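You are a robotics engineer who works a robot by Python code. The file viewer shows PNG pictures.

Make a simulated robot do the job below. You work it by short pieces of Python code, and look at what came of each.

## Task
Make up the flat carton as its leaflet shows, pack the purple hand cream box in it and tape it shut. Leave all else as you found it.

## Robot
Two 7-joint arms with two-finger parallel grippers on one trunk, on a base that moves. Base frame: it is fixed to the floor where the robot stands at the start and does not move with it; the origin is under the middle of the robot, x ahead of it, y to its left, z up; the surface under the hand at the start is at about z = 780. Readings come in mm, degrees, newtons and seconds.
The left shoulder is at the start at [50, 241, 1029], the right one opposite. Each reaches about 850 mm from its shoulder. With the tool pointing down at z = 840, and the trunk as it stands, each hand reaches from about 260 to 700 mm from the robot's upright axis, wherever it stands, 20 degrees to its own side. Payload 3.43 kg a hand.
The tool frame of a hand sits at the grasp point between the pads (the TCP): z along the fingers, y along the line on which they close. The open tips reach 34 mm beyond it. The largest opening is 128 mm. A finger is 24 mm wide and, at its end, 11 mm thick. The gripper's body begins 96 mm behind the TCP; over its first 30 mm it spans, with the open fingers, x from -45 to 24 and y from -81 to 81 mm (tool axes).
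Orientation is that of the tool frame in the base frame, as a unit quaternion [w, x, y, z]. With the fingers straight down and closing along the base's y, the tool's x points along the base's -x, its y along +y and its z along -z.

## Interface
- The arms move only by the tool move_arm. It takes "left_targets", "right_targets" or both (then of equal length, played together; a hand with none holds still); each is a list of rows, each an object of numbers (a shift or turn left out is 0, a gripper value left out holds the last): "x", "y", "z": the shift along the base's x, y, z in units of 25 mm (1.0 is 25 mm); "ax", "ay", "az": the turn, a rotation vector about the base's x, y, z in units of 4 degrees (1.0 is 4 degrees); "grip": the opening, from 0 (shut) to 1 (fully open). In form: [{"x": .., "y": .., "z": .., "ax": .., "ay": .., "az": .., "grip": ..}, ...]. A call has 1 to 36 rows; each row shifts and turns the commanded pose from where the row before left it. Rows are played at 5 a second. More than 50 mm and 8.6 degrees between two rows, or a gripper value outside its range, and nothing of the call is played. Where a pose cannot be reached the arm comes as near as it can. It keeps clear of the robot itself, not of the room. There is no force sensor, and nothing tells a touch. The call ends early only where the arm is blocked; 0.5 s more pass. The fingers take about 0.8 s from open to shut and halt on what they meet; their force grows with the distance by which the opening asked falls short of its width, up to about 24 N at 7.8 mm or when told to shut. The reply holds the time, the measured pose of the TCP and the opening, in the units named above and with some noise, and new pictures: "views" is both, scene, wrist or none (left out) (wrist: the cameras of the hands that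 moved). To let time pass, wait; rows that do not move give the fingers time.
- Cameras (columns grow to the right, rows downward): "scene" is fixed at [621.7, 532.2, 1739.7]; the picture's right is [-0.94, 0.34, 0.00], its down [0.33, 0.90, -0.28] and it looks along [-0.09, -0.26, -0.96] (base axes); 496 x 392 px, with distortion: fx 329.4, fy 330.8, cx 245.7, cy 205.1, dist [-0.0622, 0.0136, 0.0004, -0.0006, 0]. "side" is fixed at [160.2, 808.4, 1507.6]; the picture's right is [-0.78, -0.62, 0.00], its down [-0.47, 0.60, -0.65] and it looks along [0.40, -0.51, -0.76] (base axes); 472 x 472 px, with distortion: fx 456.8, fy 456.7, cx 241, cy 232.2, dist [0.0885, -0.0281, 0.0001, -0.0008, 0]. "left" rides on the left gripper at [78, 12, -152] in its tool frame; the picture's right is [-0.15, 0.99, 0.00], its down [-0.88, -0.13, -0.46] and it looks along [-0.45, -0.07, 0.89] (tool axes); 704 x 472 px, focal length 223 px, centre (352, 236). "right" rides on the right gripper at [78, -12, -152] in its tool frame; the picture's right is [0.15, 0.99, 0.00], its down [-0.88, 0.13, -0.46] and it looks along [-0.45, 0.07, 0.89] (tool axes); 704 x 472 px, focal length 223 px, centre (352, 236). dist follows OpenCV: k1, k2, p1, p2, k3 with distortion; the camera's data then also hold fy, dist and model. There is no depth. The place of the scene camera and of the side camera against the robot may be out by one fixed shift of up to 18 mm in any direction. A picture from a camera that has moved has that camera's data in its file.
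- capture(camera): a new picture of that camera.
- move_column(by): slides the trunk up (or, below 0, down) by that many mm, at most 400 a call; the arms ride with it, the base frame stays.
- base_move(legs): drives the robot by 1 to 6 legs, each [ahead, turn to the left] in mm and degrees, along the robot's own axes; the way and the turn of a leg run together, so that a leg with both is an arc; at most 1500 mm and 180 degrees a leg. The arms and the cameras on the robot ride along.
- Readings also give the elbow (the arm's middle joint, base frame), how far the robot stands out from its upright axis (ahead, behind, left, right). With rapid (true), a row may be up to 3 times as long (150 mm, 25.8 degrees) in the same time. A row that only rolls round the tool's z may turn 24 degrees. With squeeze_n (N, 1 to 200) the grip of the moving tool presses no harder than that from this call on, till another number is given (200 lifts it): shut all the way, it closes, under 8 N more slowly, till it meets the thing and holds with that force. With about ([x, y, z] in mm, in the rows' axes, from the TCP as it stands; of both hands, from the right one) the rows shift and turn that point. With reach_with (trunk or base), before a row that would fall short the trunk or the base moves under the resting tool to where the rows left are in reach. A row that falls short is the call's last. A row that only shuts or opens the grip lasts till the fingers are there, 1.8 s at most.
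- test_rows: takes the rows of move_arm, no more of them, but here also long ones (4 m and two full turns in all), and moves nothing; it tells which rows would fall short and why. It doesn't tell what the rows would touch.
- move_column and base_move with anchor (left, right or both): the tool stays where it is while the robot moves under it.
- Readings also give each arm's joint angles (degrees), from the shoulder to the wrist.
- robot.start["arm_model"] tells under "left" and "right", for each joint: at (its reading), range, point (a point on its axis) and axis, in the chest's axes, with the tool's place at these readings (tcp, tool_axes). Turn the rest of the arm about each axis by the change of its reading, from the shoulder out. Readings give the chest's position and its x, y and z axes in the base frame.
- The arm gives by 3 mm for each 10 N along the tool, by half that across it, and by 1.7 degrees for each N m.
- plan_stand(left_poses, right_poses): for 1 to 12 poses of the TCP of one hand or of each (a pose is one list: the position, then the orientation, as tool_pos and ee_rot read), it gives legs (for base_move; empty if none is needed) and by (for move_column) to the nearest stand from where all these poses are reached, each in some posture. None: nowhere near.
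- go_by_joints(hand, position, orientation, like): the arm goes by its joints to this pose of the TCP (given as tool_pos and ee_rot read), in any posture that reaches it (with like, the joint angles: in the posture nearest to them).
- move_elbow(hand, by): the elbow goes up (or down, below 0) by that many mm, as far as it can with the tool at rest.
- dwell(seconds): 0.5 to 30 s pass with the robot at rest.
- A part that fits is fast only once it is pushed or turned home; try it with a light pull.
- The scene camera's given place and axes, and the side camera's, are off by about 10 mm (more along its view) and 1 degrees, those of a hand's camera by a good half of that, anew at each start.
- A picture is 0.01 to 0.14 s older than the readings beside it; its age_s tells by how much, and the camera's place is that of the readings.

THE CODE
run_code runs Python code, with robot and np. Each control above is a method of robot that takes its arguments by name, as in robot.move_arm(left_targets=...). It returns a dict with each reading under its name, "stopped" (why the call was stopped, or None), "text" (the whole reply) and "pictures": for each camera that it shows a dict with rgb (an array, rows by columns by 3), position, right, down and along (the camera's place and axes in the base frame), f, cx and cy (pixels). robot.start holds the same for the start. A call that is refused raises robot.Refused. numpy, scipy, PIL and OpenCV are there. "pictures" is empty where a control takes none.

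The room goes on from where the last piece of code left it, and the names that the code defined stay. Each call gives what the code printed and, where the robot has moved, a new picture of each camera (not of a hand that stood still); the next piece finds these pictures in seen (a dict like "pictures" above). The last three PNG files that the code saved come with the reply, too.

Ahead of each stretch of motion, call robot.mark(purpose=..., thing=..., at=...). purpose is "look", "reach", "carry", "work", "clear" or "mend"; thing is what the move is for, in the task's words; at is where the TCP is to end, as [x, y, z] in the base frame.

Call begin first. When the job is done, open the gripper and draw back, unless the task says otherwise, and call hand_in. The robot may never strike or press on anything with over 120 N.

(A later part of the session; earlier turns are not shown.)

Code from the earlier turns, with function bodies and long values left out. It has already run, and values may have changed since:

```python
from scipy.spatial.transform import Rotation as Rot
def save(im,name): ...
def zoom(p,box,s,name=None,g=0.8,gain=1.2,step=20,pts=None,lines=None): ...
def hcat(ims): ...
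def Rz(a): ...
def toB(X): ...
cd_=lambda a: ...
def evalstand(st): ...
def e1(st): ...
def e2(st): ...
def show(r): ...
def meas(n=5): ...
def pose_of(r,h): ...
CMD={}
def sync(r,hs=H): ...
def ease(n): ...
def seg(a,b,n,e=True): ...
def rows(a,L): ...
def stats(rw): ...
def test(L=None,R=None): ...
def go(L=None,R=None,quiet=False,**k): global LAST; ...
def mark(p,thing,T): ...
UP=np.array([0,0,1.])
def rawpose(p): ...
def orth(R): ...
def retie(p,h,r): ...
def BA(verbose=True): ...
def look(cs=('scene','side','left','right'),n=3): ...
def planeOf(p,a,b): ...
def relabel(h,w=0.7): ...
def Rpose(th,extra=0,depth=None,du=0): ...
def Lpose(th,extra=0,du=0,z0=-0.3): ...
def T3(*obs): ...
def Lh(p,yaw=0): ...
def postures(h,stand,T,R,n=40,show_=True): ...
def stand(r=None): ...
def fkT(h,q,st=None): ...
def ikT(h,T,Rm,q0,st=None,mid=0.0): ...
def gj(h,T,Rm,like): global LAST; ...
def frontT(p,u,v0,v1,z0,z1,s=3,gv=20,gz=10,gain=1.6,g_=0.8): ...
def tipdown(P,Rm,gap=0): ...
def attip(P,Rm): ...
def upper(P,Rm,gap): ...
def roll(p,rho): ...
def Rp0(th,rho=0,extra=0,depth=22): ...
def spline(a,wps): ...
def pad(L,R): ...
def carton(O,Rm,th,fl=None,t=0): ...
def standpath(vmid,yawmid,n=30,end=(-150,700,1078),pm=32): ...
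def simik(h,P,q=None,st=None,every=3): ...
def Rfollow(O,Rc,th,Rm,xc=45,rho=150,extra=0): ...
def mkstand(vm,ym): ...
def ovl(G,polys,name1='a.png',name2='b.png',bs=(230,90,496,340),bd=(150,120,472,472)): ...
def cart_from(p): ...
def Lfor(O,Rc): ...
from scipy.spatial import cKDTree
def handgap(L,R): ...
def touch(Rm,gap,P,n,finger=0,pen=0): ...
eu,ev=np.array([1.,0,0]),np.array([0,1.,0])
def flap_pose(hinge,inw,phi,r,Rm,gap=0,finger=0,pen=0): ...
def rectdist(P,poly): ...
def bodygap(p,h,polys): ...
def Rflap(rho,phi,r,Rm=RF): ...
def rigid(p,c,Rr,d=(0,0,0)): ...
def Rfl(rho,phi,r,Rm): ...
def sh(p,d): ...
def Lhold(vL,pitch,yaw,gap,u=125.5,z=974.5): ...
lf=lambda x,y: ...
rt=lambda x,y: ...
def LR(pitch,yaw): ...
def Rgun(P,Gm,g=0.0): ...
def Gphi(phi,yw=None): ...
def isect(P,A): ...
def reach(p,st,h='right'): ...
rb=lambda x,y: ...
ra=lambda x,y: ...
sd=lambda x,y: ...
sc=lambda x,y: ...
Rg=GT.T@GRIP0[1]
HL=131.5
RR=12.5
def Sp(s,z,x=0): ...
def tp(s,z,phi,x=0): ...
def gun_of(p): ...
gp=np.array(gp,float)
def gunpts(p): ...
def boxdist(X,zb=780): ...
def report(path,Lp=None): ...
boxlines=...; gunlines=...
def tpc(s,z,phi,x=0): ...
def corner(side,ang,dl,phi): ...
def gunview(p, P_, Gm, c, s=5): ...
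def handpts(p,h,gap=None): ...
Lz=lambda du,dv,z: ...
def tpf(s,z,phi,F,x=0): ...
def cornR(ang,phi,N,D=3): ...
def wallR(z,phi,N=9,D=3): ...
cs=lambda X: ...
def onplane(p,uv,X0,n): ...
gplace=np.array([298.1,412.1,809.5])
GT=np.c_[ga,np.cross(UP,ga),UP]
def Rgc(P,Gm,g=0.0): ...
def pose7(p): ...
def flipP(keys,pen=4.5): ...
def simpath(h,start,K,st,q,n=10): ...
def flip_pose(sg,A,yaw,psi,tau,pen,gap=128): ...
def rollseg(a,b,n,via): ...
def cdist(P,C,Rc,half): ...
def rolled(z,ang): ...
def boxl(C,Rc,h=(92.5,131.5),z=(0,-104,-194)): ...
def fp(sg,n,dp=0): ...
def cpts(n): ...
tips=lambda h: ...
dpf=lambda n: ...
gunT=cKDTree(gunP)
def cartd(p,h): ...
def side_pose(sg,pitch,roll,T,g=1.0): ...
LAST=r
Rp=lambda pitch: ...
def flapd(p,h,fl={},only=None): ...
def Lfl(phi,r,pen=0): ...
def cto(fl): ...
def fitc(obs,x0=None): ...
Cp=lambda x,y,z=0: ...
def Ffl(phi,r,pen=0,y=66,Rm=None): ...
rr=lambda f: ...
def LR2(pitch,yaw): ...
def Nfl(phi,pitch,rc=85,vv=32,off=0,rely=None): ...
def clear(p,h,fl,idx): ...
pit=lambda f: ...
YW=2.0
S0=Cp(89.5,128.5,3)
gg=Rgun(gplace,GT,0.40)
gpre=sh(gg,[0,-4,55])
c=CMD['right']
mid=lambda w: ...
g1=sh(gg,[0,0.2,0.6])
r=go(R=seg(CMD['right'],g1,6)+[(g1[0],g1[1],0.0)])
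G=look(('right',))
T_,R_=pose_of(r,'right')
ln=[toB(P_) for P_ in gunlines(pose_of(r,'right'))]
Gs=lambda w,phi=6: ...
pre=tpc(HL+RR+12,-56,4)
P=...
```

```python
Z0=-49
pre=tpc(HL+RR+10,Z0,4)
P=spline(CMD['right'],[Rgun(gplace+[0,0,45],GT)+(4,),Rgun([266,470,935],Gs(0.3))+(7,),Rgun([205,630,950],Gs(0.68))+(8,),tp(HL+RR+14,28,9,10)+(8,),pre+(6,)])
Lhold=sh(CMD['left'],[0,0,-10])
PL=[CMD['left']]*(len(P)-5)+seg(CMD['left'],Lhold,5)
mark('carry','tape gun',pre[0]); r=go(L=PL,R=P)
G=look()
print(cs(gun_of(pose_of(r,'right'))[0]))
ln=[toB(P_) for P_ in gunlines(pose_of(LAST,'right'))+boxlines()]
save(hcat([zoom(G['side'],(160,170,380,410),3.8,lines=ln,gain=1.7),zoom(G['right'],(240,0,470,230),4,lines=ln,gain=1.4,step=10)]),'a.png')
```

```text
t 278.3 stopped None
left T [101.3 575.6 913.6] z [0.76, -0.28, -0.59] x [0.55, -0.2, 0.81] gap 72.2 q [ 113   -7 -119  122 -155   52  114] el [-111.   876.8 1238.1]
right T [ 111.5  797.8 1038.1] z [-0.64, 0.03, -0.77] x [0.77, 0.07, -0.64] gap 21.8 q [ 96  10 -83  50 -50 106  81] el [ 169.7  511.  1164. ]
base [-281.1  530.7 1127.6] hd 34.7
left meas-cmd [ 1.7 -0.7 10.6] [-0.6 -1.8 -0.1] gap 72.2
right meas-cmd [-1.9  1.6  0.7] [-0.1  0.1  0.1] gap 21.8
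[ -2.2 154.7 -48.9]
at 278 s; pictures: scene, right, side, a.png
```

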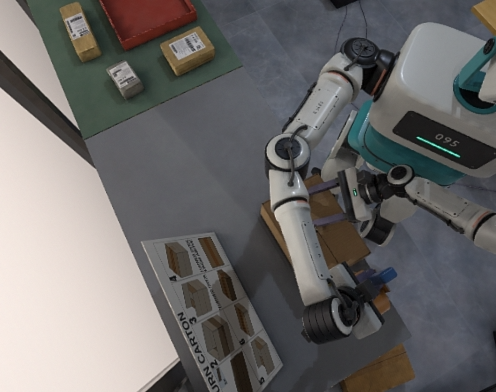

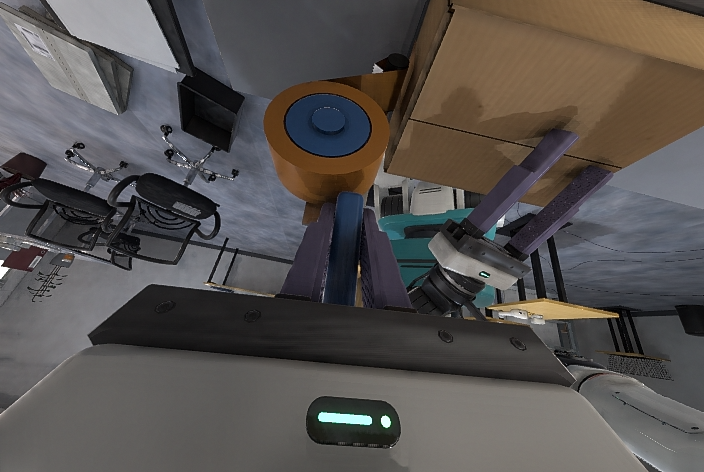

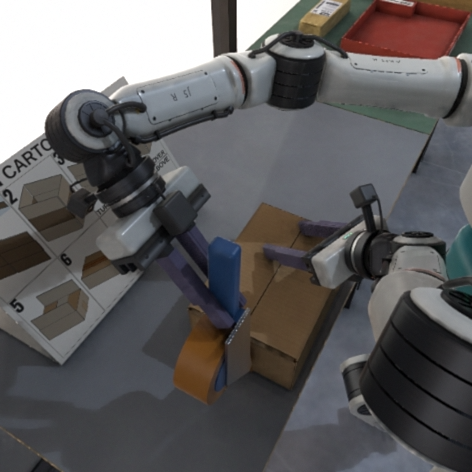

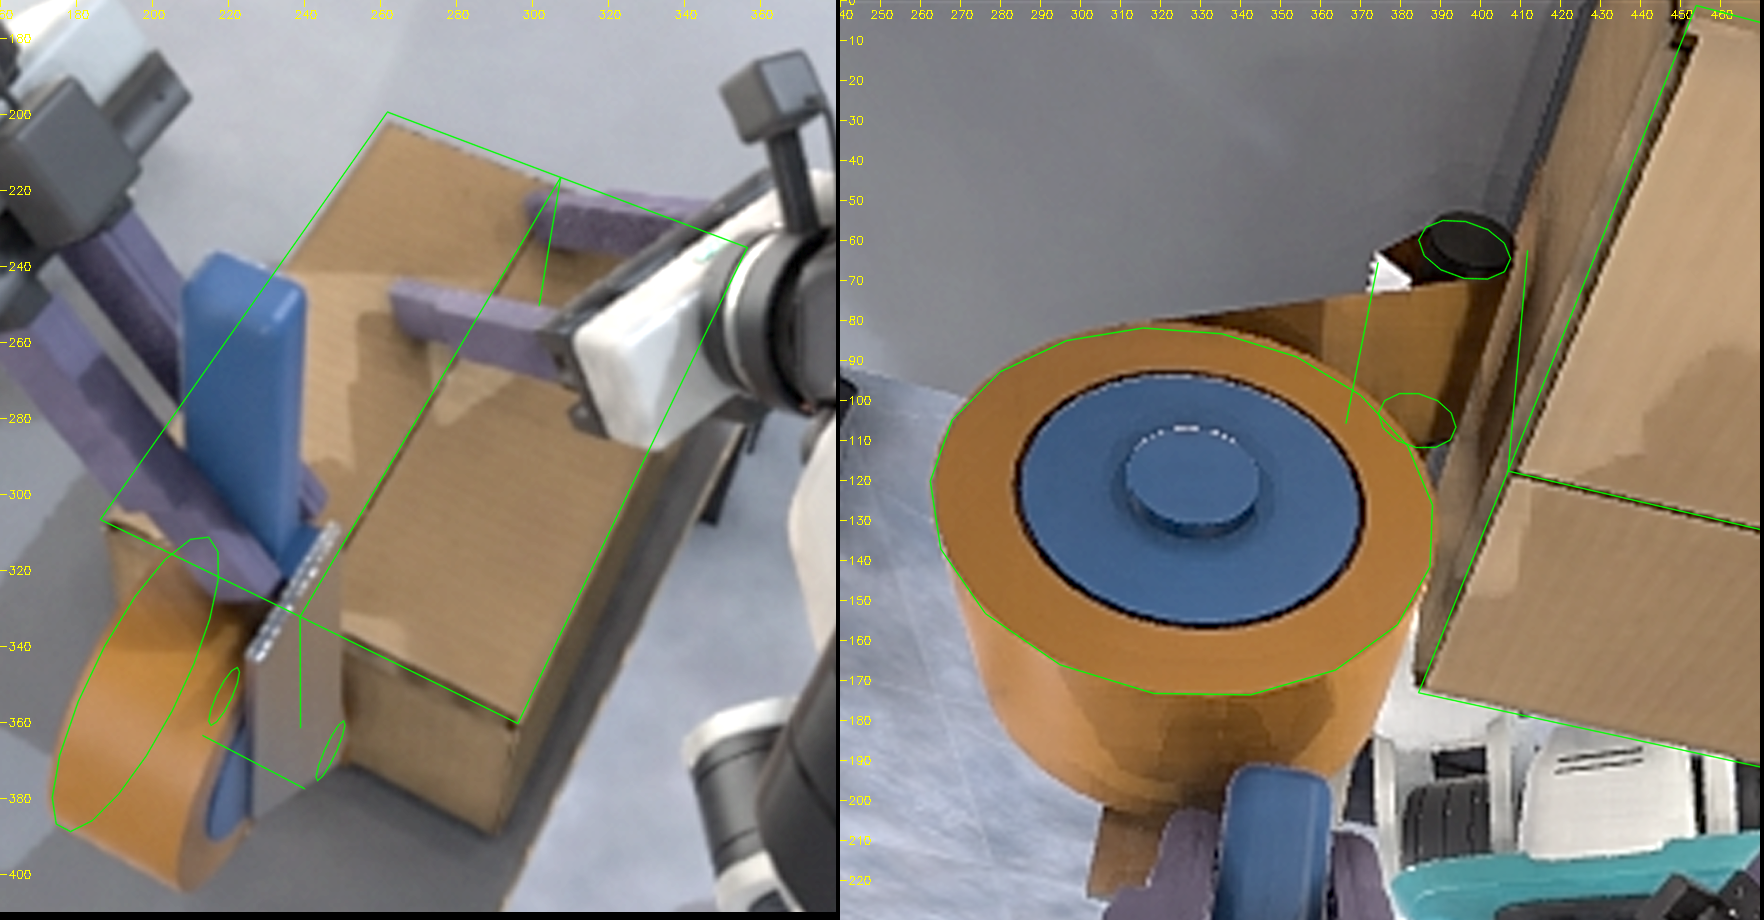

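```python
OFF=np.array([0.,-1.2,-0.6])
p1=tpc(HL+RR-16,Z0,1.5)
mark('work','tape',tpc(HL+RR-16,-14,2)[0])
r=go(R=seg(CMD['right'],p1,6),quiet=True)
print(cs(gun_of(pose_of(r,'right'))[0]))
G=look()
ln=[toB(P_) for P_ in gunlines(pose_of(LAST,'right'))+boxlines()]
save(hcat([zoom(G['side'],(160,170,380,410),3.8,lines=ln,gain=1.7),zoom(G['right'],(320,0,470,190),4.8,lines=ln,gain=1.4,step=10)]),'a.png')
```

```text
left meas-cmd [ 1.8  0.6 10.5] [-0.6 -1.8 -0.1] gap 72.2
right meas-cmd [-0.4  5.3  2.5] [ 3.3  0.3 -0.4] gap 22.3
[ -0.9 143.8 -48.2]
at 280 s; pictures: scene, right, side, a.png
```

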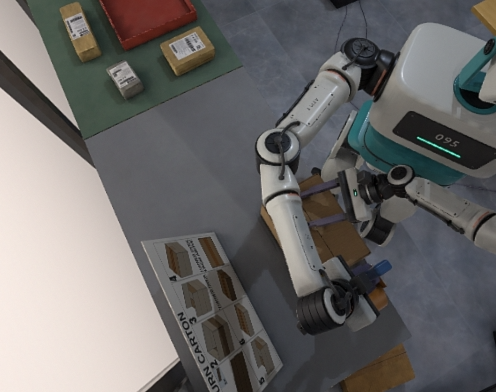

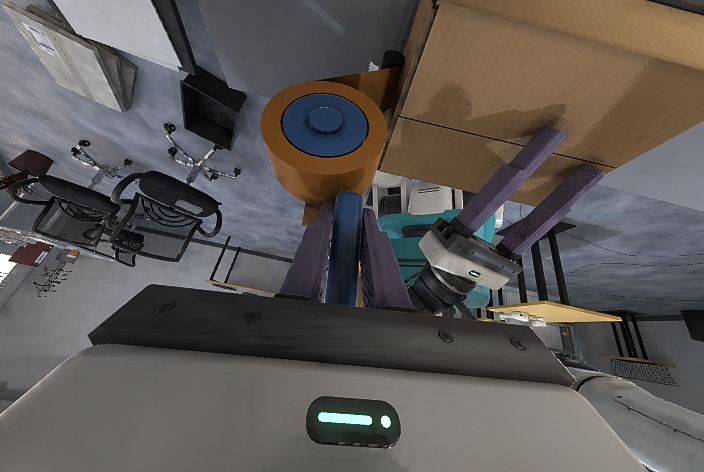

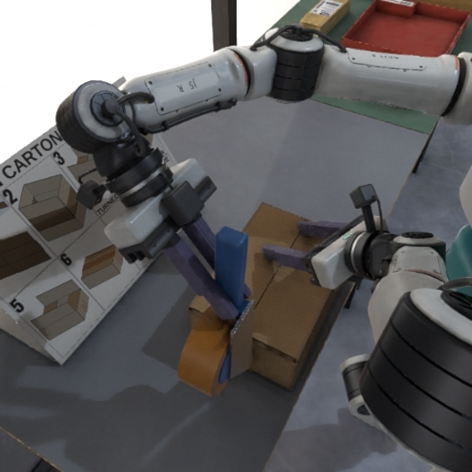

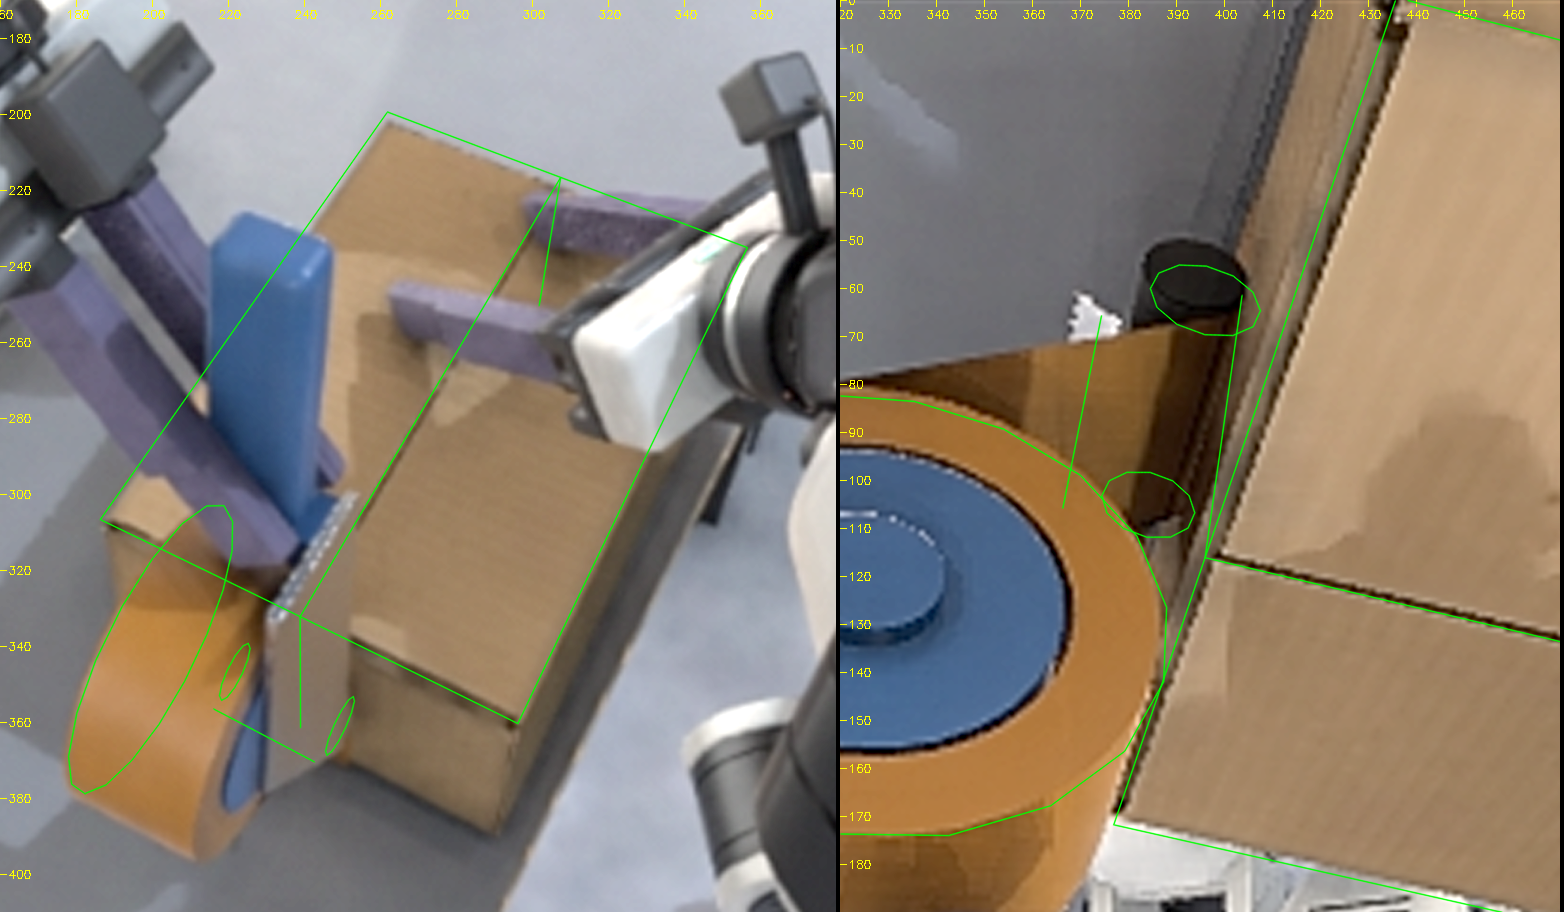

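```python
sw=HL+RR-16
P=[tpc(sw,z,1.5+0.5*(z-Z0)/35,-0.5) for z in (-46,-40,-33,-26,-19,-13)]+[tpc(HL-4.5,-6,3,-1),tpc(HL-5,0,4,-1),tpc(HL-6,4,5,-1),tpc(HL-12,5.5,6.5,-1),tpc(HL-22,5.5,8,-1.5),tpc(HL-30,5.5,10,-1.5)]
mark('work','tape',P[-1][0])
r=go(R=P,quiet=True)
print(cs(gun_of(pose_of(r,'right'))[0]))
G=look()
ln=[toB(P_) for P_ in gunlines(pose_of(LAST,'right'))+boxlines()]
save(hcat([zoom(G['side'],(160,170,380,410),3.8,lines=ln,gain=1.7),zoom(G['right'],(320,0,470,190),4.8,lines=ln,gain=1.4,step=10)]),'a.png')
```

```text
left meas-cmd [ 2.6 -0.6 11.5] [-0.6 -1.8 -0.1] gap 72.2
right meas-cmd [-1.4  2.   6.8] [ 0.9  0.3 -0.1] gap 22.2
[ -3.7 105.7  11.8]
at 283 s; pictures: scene, right, side, a.png
```

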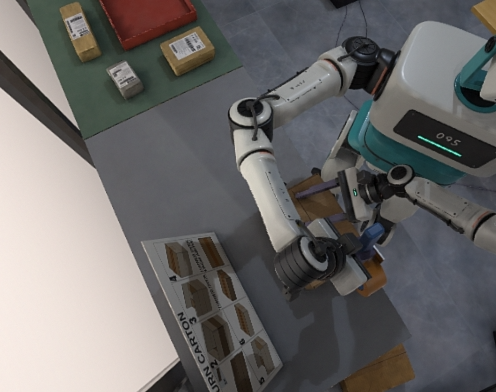

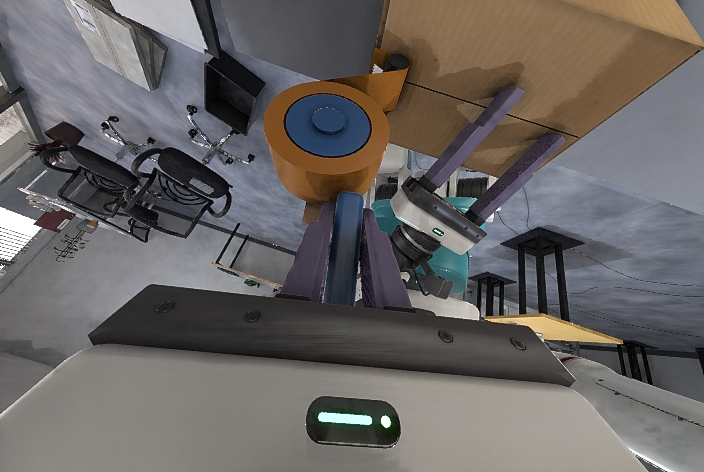

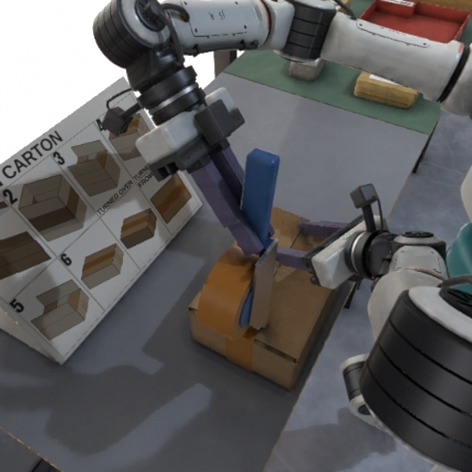

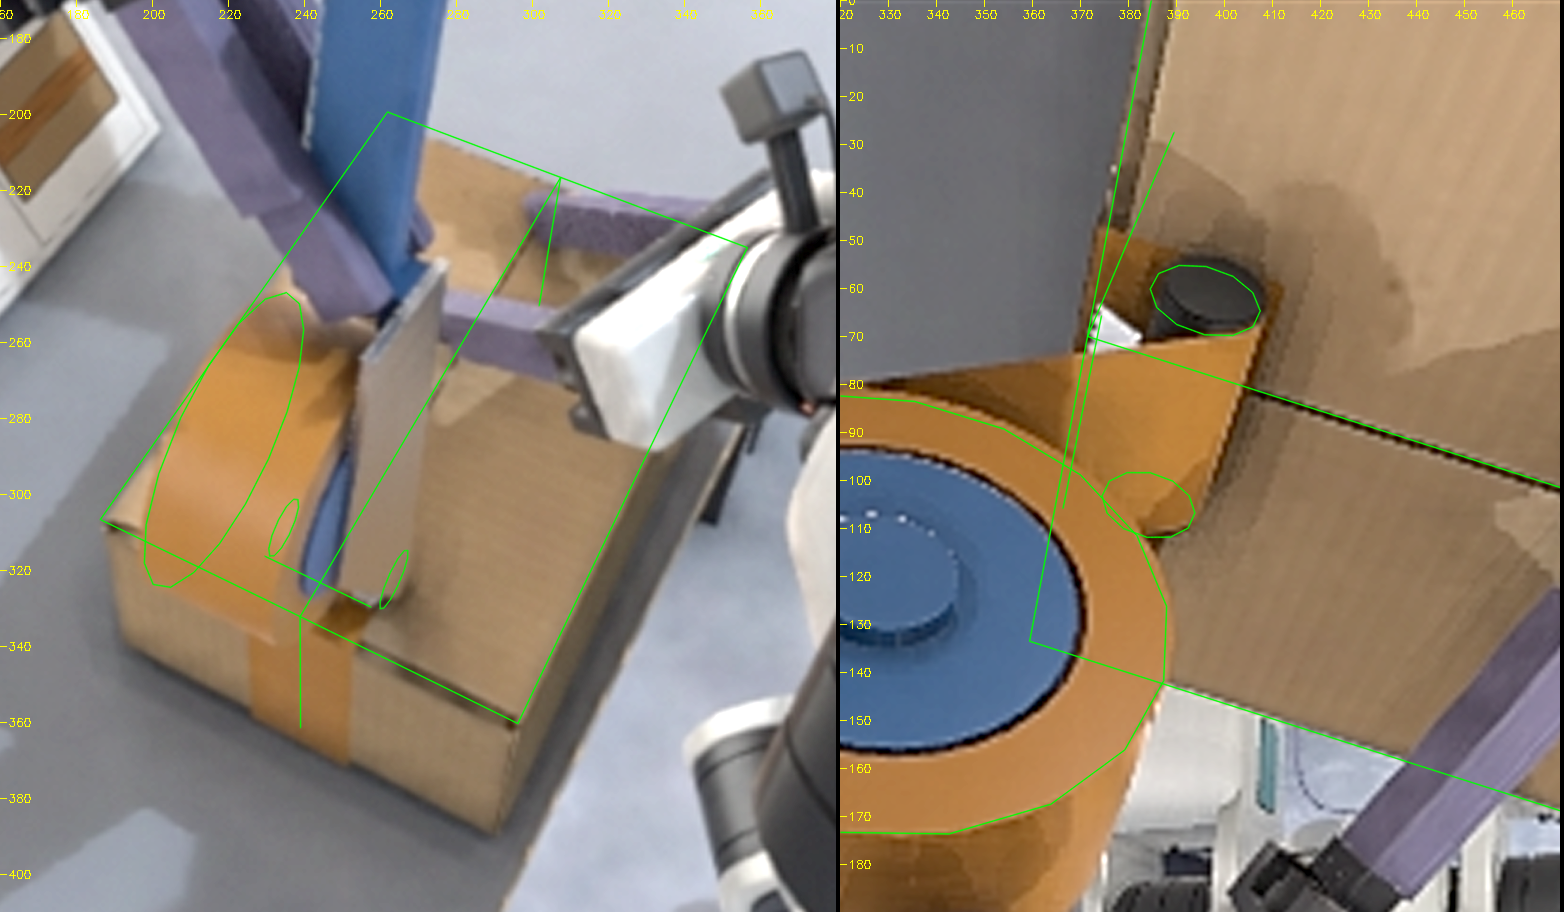

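```python
e1,e2=Rz(YW)@eu,Rz(YW)@ev
ZT=4.5
PA=[tpc(s,np.interp(s,[70,101],[ZT,5.5]),np.interp(s,[28,101],[17,10]),-0.5) for s in 101.5-(101.5-30)*ease(7)]
Lc=CMD['left']
Lup=sh(Lc,UP*32-e1*6); Lback=sh(Lc,UP*48-e1*76+e2*10); Lside=sh(Lc,UP*48-e1*76+e2*105); Labove=sh(Lc,UP*36-e1*4+e2*119.5); L2=sh(Lc,e2*119.5)
PLB=spline(Lc,[Lup+(3,),Lback+(4,),Lside+(6,),Labove+(5,),sh(L2,UP*14)+(3,),L2+(3,)])
sC=30-(30+92)*ease(13)
PC=[PA[-1]]*6+[tpc(s,ZT,np.interp(s,[-92,30],[27,17]),-0.5) for s in sC]
report(PA); print(); report(PC+[PC[-1]]*5,PLB)
simik('left',PLB); simik('right',PA+PC)
test(L=[Lc]*len(PA)+PLB,R=PA+PC)
```

```text
0 [107. 718. 892.] box -8 L 35 leaf 234 reach 510
1 [108. 708. 891.] box -8 L 24 leaf 233 reach 500
2 [108. 696. 891.] box -8 L 14 leaf 232 reach 488
3 [108. 683. 891.] box -8 L 10 leaf 231 reach 476
4 [109. 671. 891.] box -8 L 14 leaf 230 reach 466
5 [109. 661. 891.] box -8 L 5 leaf 229 reach 458
6 [109. 654. 891.] box -8 L 5 leaf 229 reach 452

0 [109. 654. 891.] box -8 L 3 leaf 229 reach 452
1 [109. 654. 891.] box -8 L 1 leaf 229 reach 452
2 [109. 654. 891.] box -8 L 6 leaf 229 reach 452
3 [109. 654. 891.] box -8 L 6 leaf 229 reach 452
4 [109. 654. 891.] box -8 L 14 leaf 229 reach 452
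5 [109. 654. 891.] box -8 L 25 leaf 229 reach 452
6 [110. 648. 891.] box -8 L 23 leaf 228 reach 447
7 [110. 641. 891.] box -8 L 13 leaf 227 reach 442
8 [110. 632. 891.] box -8 L 21 leaf 227 reach 436
9 [111. 621. 891.] box -8 L 22 leaf 226 reach 430
10 [111. 610. 891.] box -8 L 33 leaf 225 reach 424
11 [111. 599. 891.] box -8 L 46 leaf 224 reach 418
12 [112. 587. 891.] box -8 L 48 leaf 222 reach 413
13 [112. 576. 891.] box -9 L 49 leaf 221 reach 409
14 [113. 565. 891.] box -9 L 46 leaf 220 reach 405
15 [113. 554. 891.] box -9 L 50 leaf 220 reach 402
16 [113. 545. 891.] box -9 L 55 leaf 220 reach 400
17 [113. 538. 891.] box -9 L 64 leaf 220 reach 399
18 [114. 532. 891.] box -9 L 72 leaf 221 reach 398
19 [114. 532. 891.] box -9 L 76 leaf 221 reach 398
20 [114. 532. 891.] box -9 L 80 leaf 221 reach 398
21 [114. 532. 891.] box -9 L 83 leaf 221 reach 398
22 [114. 532. 891.] box -9 L 86 leaf 221 reach 398
23 [114. 532. 891.] box -9 L 88 leaf 221 reach 398
[ 94. 576. 935.] [ 117   -7 -117  123 -149   50  112] 0.0
[ 34. 581. 950.] [ 120   -4 -113  136 -148   58  116] 0.0
[ 21. 609. 951.] [ 121    2 -116  140 -152   57  116] 0.0
[ 20. 668. 951.] [ 122   15 -124  143 -158   49  112] 0.0
[ 44. 688. 949.] [ 122   18 -127  139 -159   42  109] 0.0
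[ 92. 696. 939.] [ 120   15 -127  129 -159   36  107] 0.0
[ 96. 696. 917.] [ 115   14 -128  127 -163   37  107] 0.0
[ 96. 696. 903.] [ 111   15 -128  126 -164   39  105] 0.0
[ 117.  683. 1091.] [ 98  37 -77  82 -44 101  86] 0.0
[ 118.  636. 1090.] [ 96  47 -75  91 -42 100  84] 0.0
[ 119.  627. 1090.] [ 96  49 -74  92 -42 100  83] 0.0
[ 119.  627. 1090.] [ 96  49 -74  92 -42 100  83] 0.0
[ 119.  609. 1089.] [ 95  53 -74  95 -41 100  82] 0.0
[ 121.  570. 1088.] [ 94  61 -72 100 -40 101  78] 0.0
[ 122.  526. 1085.] [ 92  70 -71 104 -38 102  73] 0.0
[ 124.  487. 1083.] [ 91  77 -70 106 -36 104  68] 0.0
left 31 max 24 mm 0.0 deg
right 31 max 17 mm 1.2 deg
left hand would fall short: row 13, 14 (row 13: the arm would meet the robot's body; short by 6.0 mm and 0.0 degrees; another posture of the arm reaches the last pose; with reach_with the robot looks for a place from which the rows are in reach)
at 283 s; pictures: scene, side
```

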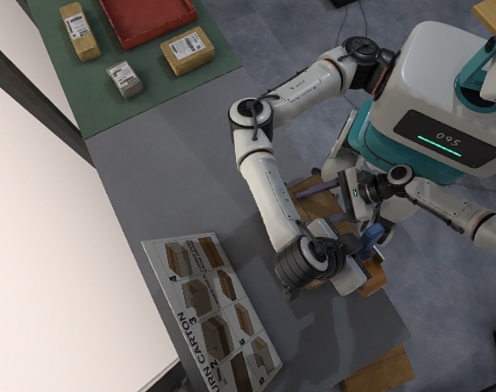

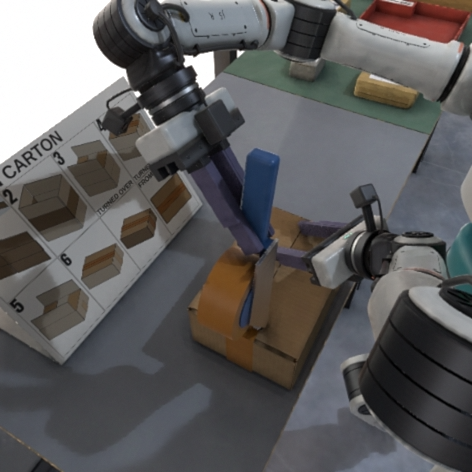

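```python
def near(p,l):
    X=gunpts(p); Hh,nf=handpts(p,'right',22); LP,nl=handpts(l,'left'); t=cKDTree(LP); out=[]
    for nm,A in (('gun',X),('hand',Hh)):
        d,j=t.query(A); i=d.argmin(); out.append('%s %.0f at %s L-tool %s'%(nm,d[i],np.round(cs(A[i])),np.round((LP[j[i]]-l[0])@l[1])))
    return ' | '.join(out)
Lm=pose_of(LAST,'left')+(72/128,)
for s,ph in ((101,10),(85,10),(70,10),(70,14),(55,10),(55,5),(40,5),(40,10),(40,17)):
    print(s,ph,near(tp(s,12,ph),Lm))
print(np.round(gp.min(0)),np.round(gp.max(0)))
```

```text
101 10 gun 42 at [-28.  89. 116.] L-tool [ 26. -81. -96.] | hand 79 at [-22.  80. 191.] L-tool [  26.  -81. -145.]
85 10 gun 28 at [-28.  73. 116.] L-tool [ 26. -81. -96.] | hand 77 at [-22.  64. 191.] L-tool [  26.  -81. -145.]
70 10 gun 16 at [-28.  62. 102.] L-tool [ 26. -81. -96.] | hand 77 at [ -4.  52. 176.] L-tool [  26.  -81. -120.]
70 14 gun 12 at [-28.  56. 103.] L-tool [ 26. -81. -96.] | hand 71 at [-22.  36. 189.] L-tool [ 104.   -6. -145.]
55 10 gun 10 at [-28.  48. 104.] L-tool [ 26. -81. -96.] | hand 68 at [-22.  34. 191.] L-tool [ 104.   -6. -145.]
55 5 gun 12 at [-28.  55. 102.] L-tool [ 26. -81. -96.] | hand 77 at [ -4.  51. 177.] L-tool [  26.  -81. -120.]
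40 5 gun 13 at [-28.  41. 104.] L-tool [ 26. -81. -96.] | hand 69 at [-22.  35. 192.] L-tool [ 104.   -6. -145.]
40 10 gun 14 at [-28.  34.  75.] L-tool [ 12. -57. -66.] | hand 56 at [-22.  19. 191.] L-tool [ 104.   -6. -145.]
40 17 gun 7 at [-28.  26.  74.] L-tool [ 12. -57. -66.] | hand 44 at [-22.  -3. 187.] L-tool [ 104.   -6. -145.]
[ -12. -114.  -28.] [290.  12.  26.]
at 283 s; pictures: none, as the robot has not moved
```

```python
PA=[tpc(s,np.interp(s,[70,101],[ZT,5.5]),10,np.interp(s,[60,101],[1,-1])) for s in 101.5-(101.5-42)*ease(6)]
N2=Nfl(90,46,vv=32+119.5); L2=sh(N2,[0,0,-11])
Nb=Nfl(90,54)
Lup=sh(Lc,UP*28-e1*10); Lback=sh(Nb,UP*30-e1*80+e2*14); Lside=sh(Nb,UP*32-e1*78+e2*100); Labove=sh(N2,UP*22-e1*6)
PLB=spline(Lc,[Lup+(3,),Lback+(5,),Lside+(6,),Labove+(5,),N2+(3,),L2+(3,)])
sC=42-(42+92)*ease(14)
PC=[PA[-1]]*7+[tpc(s,ZT,np.interp(s,[-92,42],[27,10]),1) for s in sC]
for i,l in enumerate(PLB):
    p=PC[min(i,len(PC)-1)]; print(i,near(sh(p,UP*7+e2*4),l),'box %.0f'%boxdist(handpts(l,'left')[0]))
simik('left',PLB)
test(L=[Lc]*len(PA)+PLB,R=PA+PC)
```

```text
0 gun 17 at [-27.  38. 103.] L-tool [ 26. -81. -96.] | hand 61 at [-22.  24. 190.] L-tool [ 104.   -6. -145.] box -6
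1 gun 20 at [-27.  37. 117.] L-tool [ 26. -81. -96.] | hand 65 at [-22.  24. 190.] L-tool [ 104.   -6. -145.] box 5
2 gun 23 at [-27.  38.  88.] L-tool [ 12. -56. -56.] | hand 70 at [ -3.  36. 176.] L-tool [ 26. -81. -96.] box 14
3 gun 27 at [-27.  38.  88.] L-tool [ 12. -55. -46.] | hand 70 at [-12.  35. 184.] L-tool [ 26. -81. -96.] box 19
4 gun 32 at [-27.  38.  88.] L-tool [ 12. -55. -36.] | hand 70 at [-22.  34. 192.] L-tool [ 26. -81. -96.] box 23
5 gun 39 at [-27.  39.  74.] L-tool [ 12. -52.  -6.] | hand 72 at [-22.  34. 192.] L-tool [ 26. -81. -96.] box 26
6 gun 44 at [-27.  39.  74.] L-tool [ 12. -52.  -6.] | hand 76 at [-22.  34. 192.] L-tool [ 26. -81. -96.] box 28
7 gun 42 at [-27.  33.  59.] L-tool [ 12. -47.  24.] | hand 79 at [-22.  47. 196.] L-tool [ 26. -81. -96.] box 30
8 gun 28 at [-27.  26.  45.] L-tool [ 12. -46.  34.] | hand 80 at [-22.  46. 198.] L-tool [ 26. -81. -96.] box 30
9 gun 16 at [-27.  16.  45.] L-tool [ 12. -46.  34.] | hand 84 at [-22.   2. 191.] L-tool [ 104.   -6. -145.] box 31
10 gun 27 at [-27.  32.  24.] L-tool [ 12. -46.  34.] | hand 80 at [-22.  19. 198.] L-tool [ 104.   -6. -145.] box 31
11 gun 31 at [-27.  46.  75.] L-tool [ 12. -47.  24.] | hand 82 at [-22.   4. 198.] L-tool [ 104.   -6. -145.] box 31
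12 gun 40 at [-27.  45.  82.] L-tool [ 12. -36.  14.] | hand 93 at [-22. -13. 198.] L-tool [ 104.   30. -145.] box 32
13 gun 50 at [-27.  -3.  25.] L-tool [12. 36. 34.] | hand 103 at [-22. -30. 198.] L-tool [ 104.   30. -145.] box 32
14 gun 49 at [-27. -16.  26.] L-tool [12. 46. 34.] | hand 114 at [-22. -46. 198.] L-tool [ 104.   30. -145.] box 31
15 gun 44 at [-27.  -8.  79.] L-tool [12. 47. 24.] | hand 126 at [-22. -63. 197.] L-tool [ 104.   30. -145.] box 30
16 gun 41 at [-27.  -9.  87.] L-tool [12. 48.  4.] | hand 134 at [-22. -78. 197.] L-tool [ 26.  81. -96.] box 28
17 gun 43 at [-27. -11.  99.] L-tool [ 12.  53. -16.] | hand 140 at [-22. -93. 196.] L-tool [ 26.  81. -96.] box 25
18 gun 52 at [-27. -22. 100.] L-tool [ 12.  53. -16.] | hand 148 at [ -12. -102.  189.] L-tool [ 26.  81. -96.] box 22
19 gun 62 at [-27. -31. 101.] L-tool [ 12.  54. -26.] | hand 156 at [  -3. -109.  182.] L-tool [ 26.  81. -96.] box 15
20 gun 72 at [-27. -38. 101.] L-tool [ 12.  54. -26.] | hand 164 at [  -3. -117.  181.] L-tool [ 26.  81. -96.] box 7
21 gun 73 at [-27. -29. 128.] L-tool [ 26.  81. -96.] | hand 166 at [  -3. -117.  181.] L-tool [ 26.  81. -96.] box -0
22 gun 73 at [-27. -29. 128.] L-tool [ 26.  81. -96.] | hand 168 at [  -3. -117.  181.] L-tool [ 26.  81. -96.] box -5
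23 gun 74 at [-27. -32. 114.] L-tool [ 26.  81. -96.] | hand 169 at [  -3. -117.  181.] L-tool [ 26.  81. -96.] box -9
24 gun 74 at [-27. -32. 114.] L-tool [ 26.  81. -96.] | hand 170 at [  -3. -117.  181.] L-tool [ 26.  81. -96.] box -11
[ 90. 576. 931.] [ 117   -7 -117  124 -150   51  112] 0.0
[ 45. 580. 946.] [ 128   -6 -112  128 -128   44  105] 0.0
[ 24. 593. 952.] [ 134   -4 -112  129 -115   39   98] 0.0
[ 24. 644. 953.] [ 134    5 -118  133 -117   35   92] 0.0
[ 30. 678. 953.] [ 134   11 -123  133 -120   32   88] 0.0
[ 82. 693. 945.] [ 125   13 -124  126 -133   32   89] 0.0
[ 97. 695. 926.] [ 120   12 -125  123 -138   33   90] 0.0
[ 97. 695. 911.] [ 117   12 -125  123 -141   34   91] 0.0
left 31 max 20 mm 4.7 deg
right 31 max 17 mm 1.5 deg
every row is in reach
at 283 s; pictures: scene, side
```

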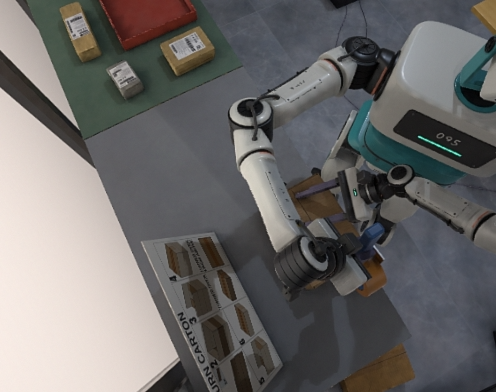

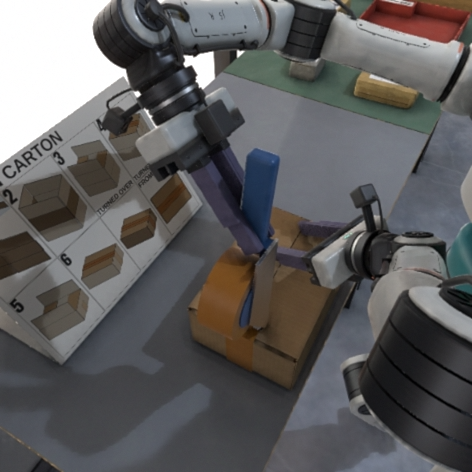

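```python
mark('work','tape',PA[-1][0])
r=go(L=[Lc]*len(PA)+PLB[:8],R=PA+[PA[-1]]*8,quiet=True)
print(cs(gun_of(pose_of(r,'right'))[0]))
G=look()
ln=[toB(P_) for P_ in gunlines(pose_of(LAST,'right'))+boxlines()]
save(hcat([zoom(G['side'],(160,170,380,410),3.8,lines=ln,gain=1.7),zoom(G['right'],(300,0,560,190),3.6,lines=ln,gain=1.4,step=10)]),'a.png')
```

```text
left meas-cmd [-0.8  0.1 -0.5] [-0.  -0.2  0. ] gap 72.2
right meas-cmd [0.9 1.3 7.2] [ 1.1  0.6 -0.1] gap 22.2
[-0.3 45.9 11.3]
at 287 s; pictures: scene, right, left, side, a.png
```

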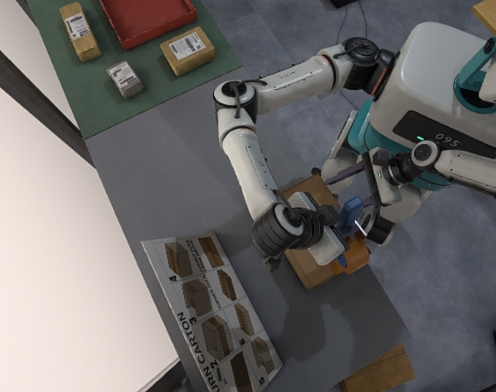

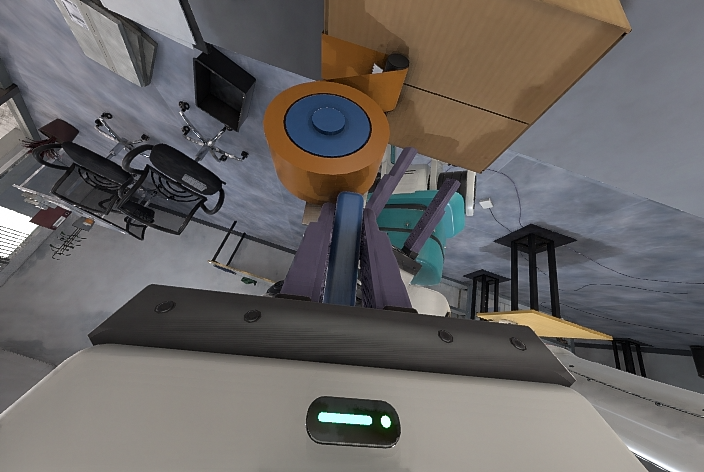

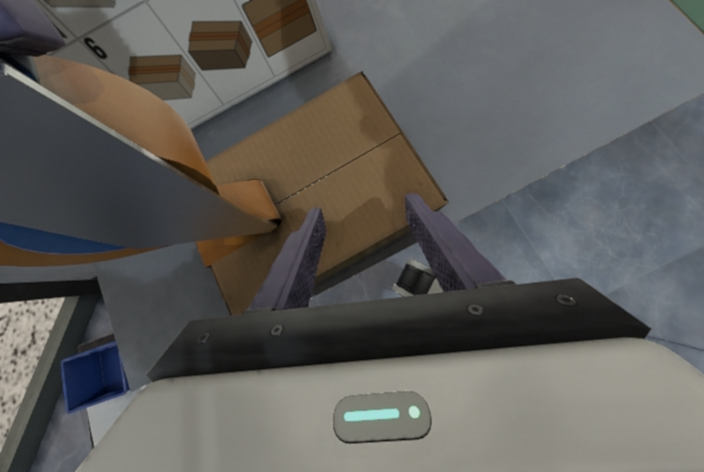

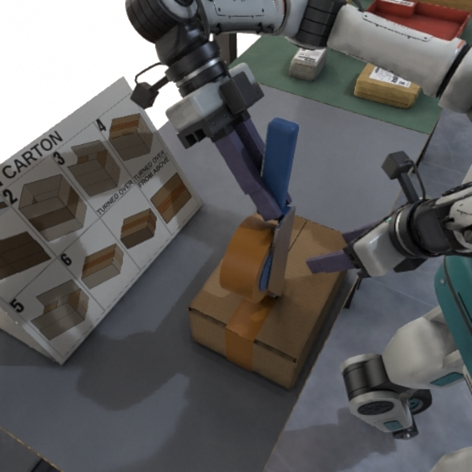

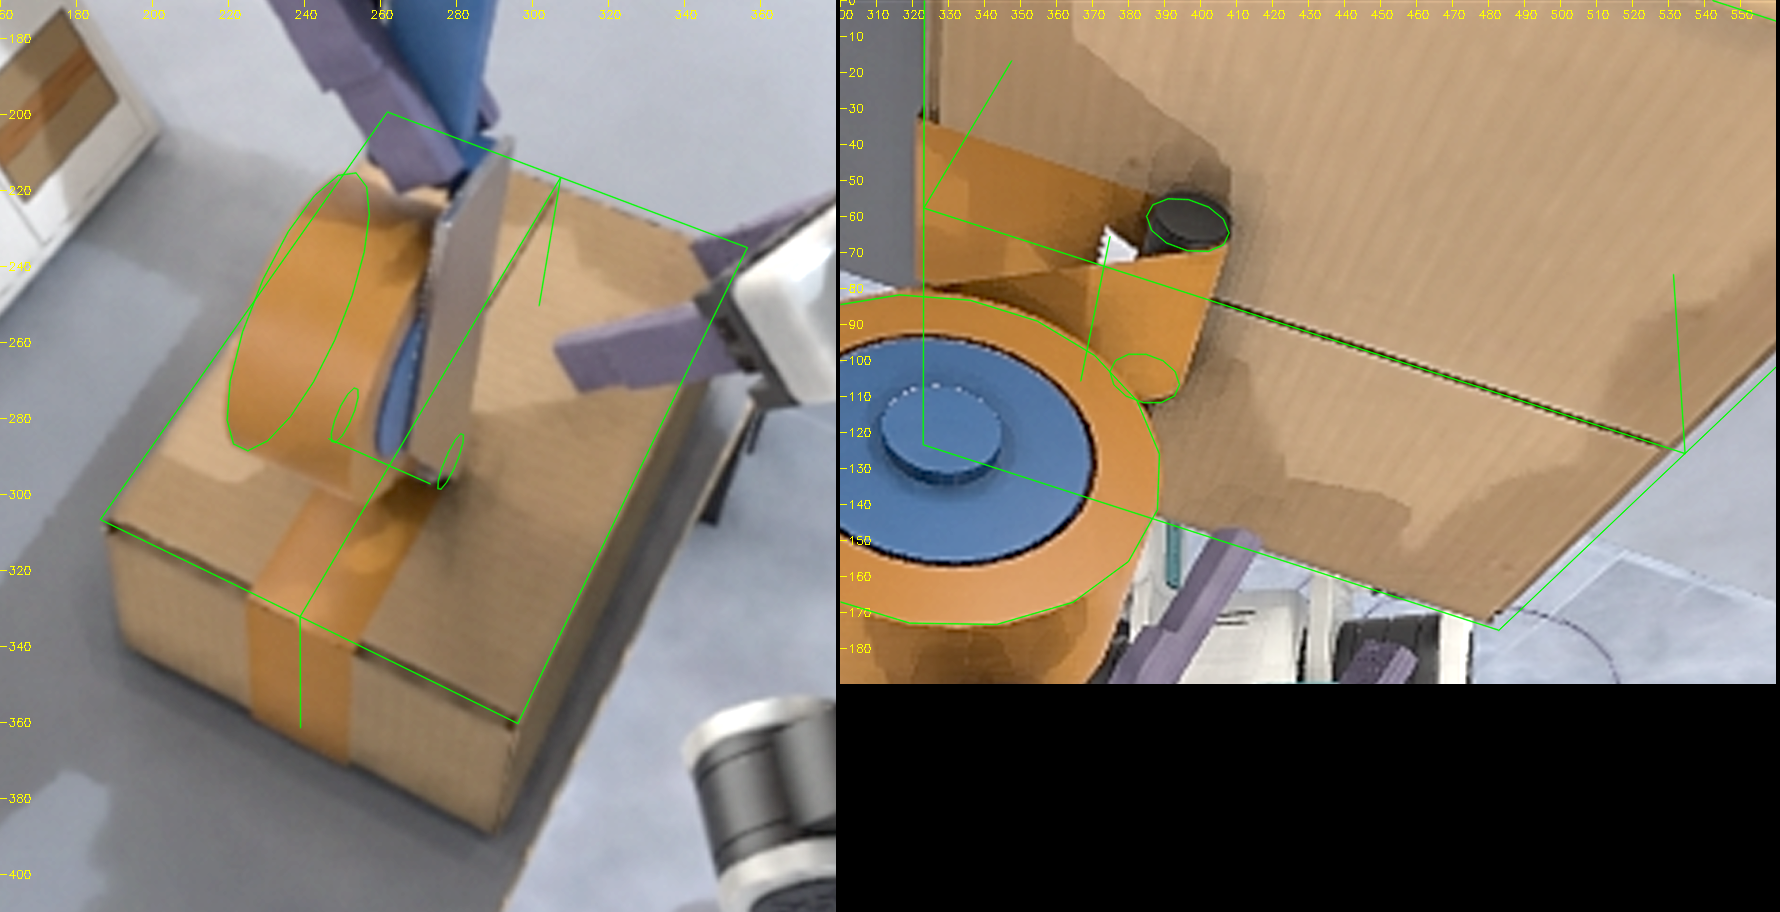

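```python
PC2=[tpc(s,ZT,np.interp(s,[-92,42],[26,10]),0) for s in sC]
PL2=[PLB[7]]+PLB[8:]
print([near(sh(PC2[min(i,len(PC2)-1)],UP*7+e2*4),l)[:7] for i,l in enumerate(PL2)])
mark('work','tape',PC2[-1][0])
r=go(L=PL2,R=PC2,quiet=True)
print(cs(gun_of(pose_of(r,'right'))[0]))
G=look()
ln=[toB(P_) for P_ in gunlines(pose_of(LAST,'right'))+boxlines()]
save(hcat([zoom(G['side'],(160,150,380,410),3.5,lines=ln,gain=1.7),zoom(G['right'],(200,0,500,220),3.4,lines=ln,gain=1.4,step=10)]),'a.png')
save(zoom(G['left'],(200,0,640,340),2.6,lines=ln,gain=2.0),'b.png')
```

```text
['gun 41 ', 'gun 28 ', 'gun 15 ', 'gun 26 ', 'gun 30 ', 'gun 39 ', 'gun 49 ', 'gun 48 ', 'gun 43 ', 'gun 39 ', 'gun 41 ', 'gun 50 ', 'gun 60 ', 'gun 70 ', 'gun 71 ', 'gun 71 ', 'gun 72 ', 'gun 72 ']
left meas-cmd [-0.3  1.6  7.9] [-0.1 -0.9 -0. ] gap 72.0
right meas-cmd [-1.5  0.4  5.5] [ 1.6 -0.2 -0.1] gap 22.2
[ -0.5 -87.4  11.1]
at 291 s; pictures: scene, right, left, side, a.png, b.png
```

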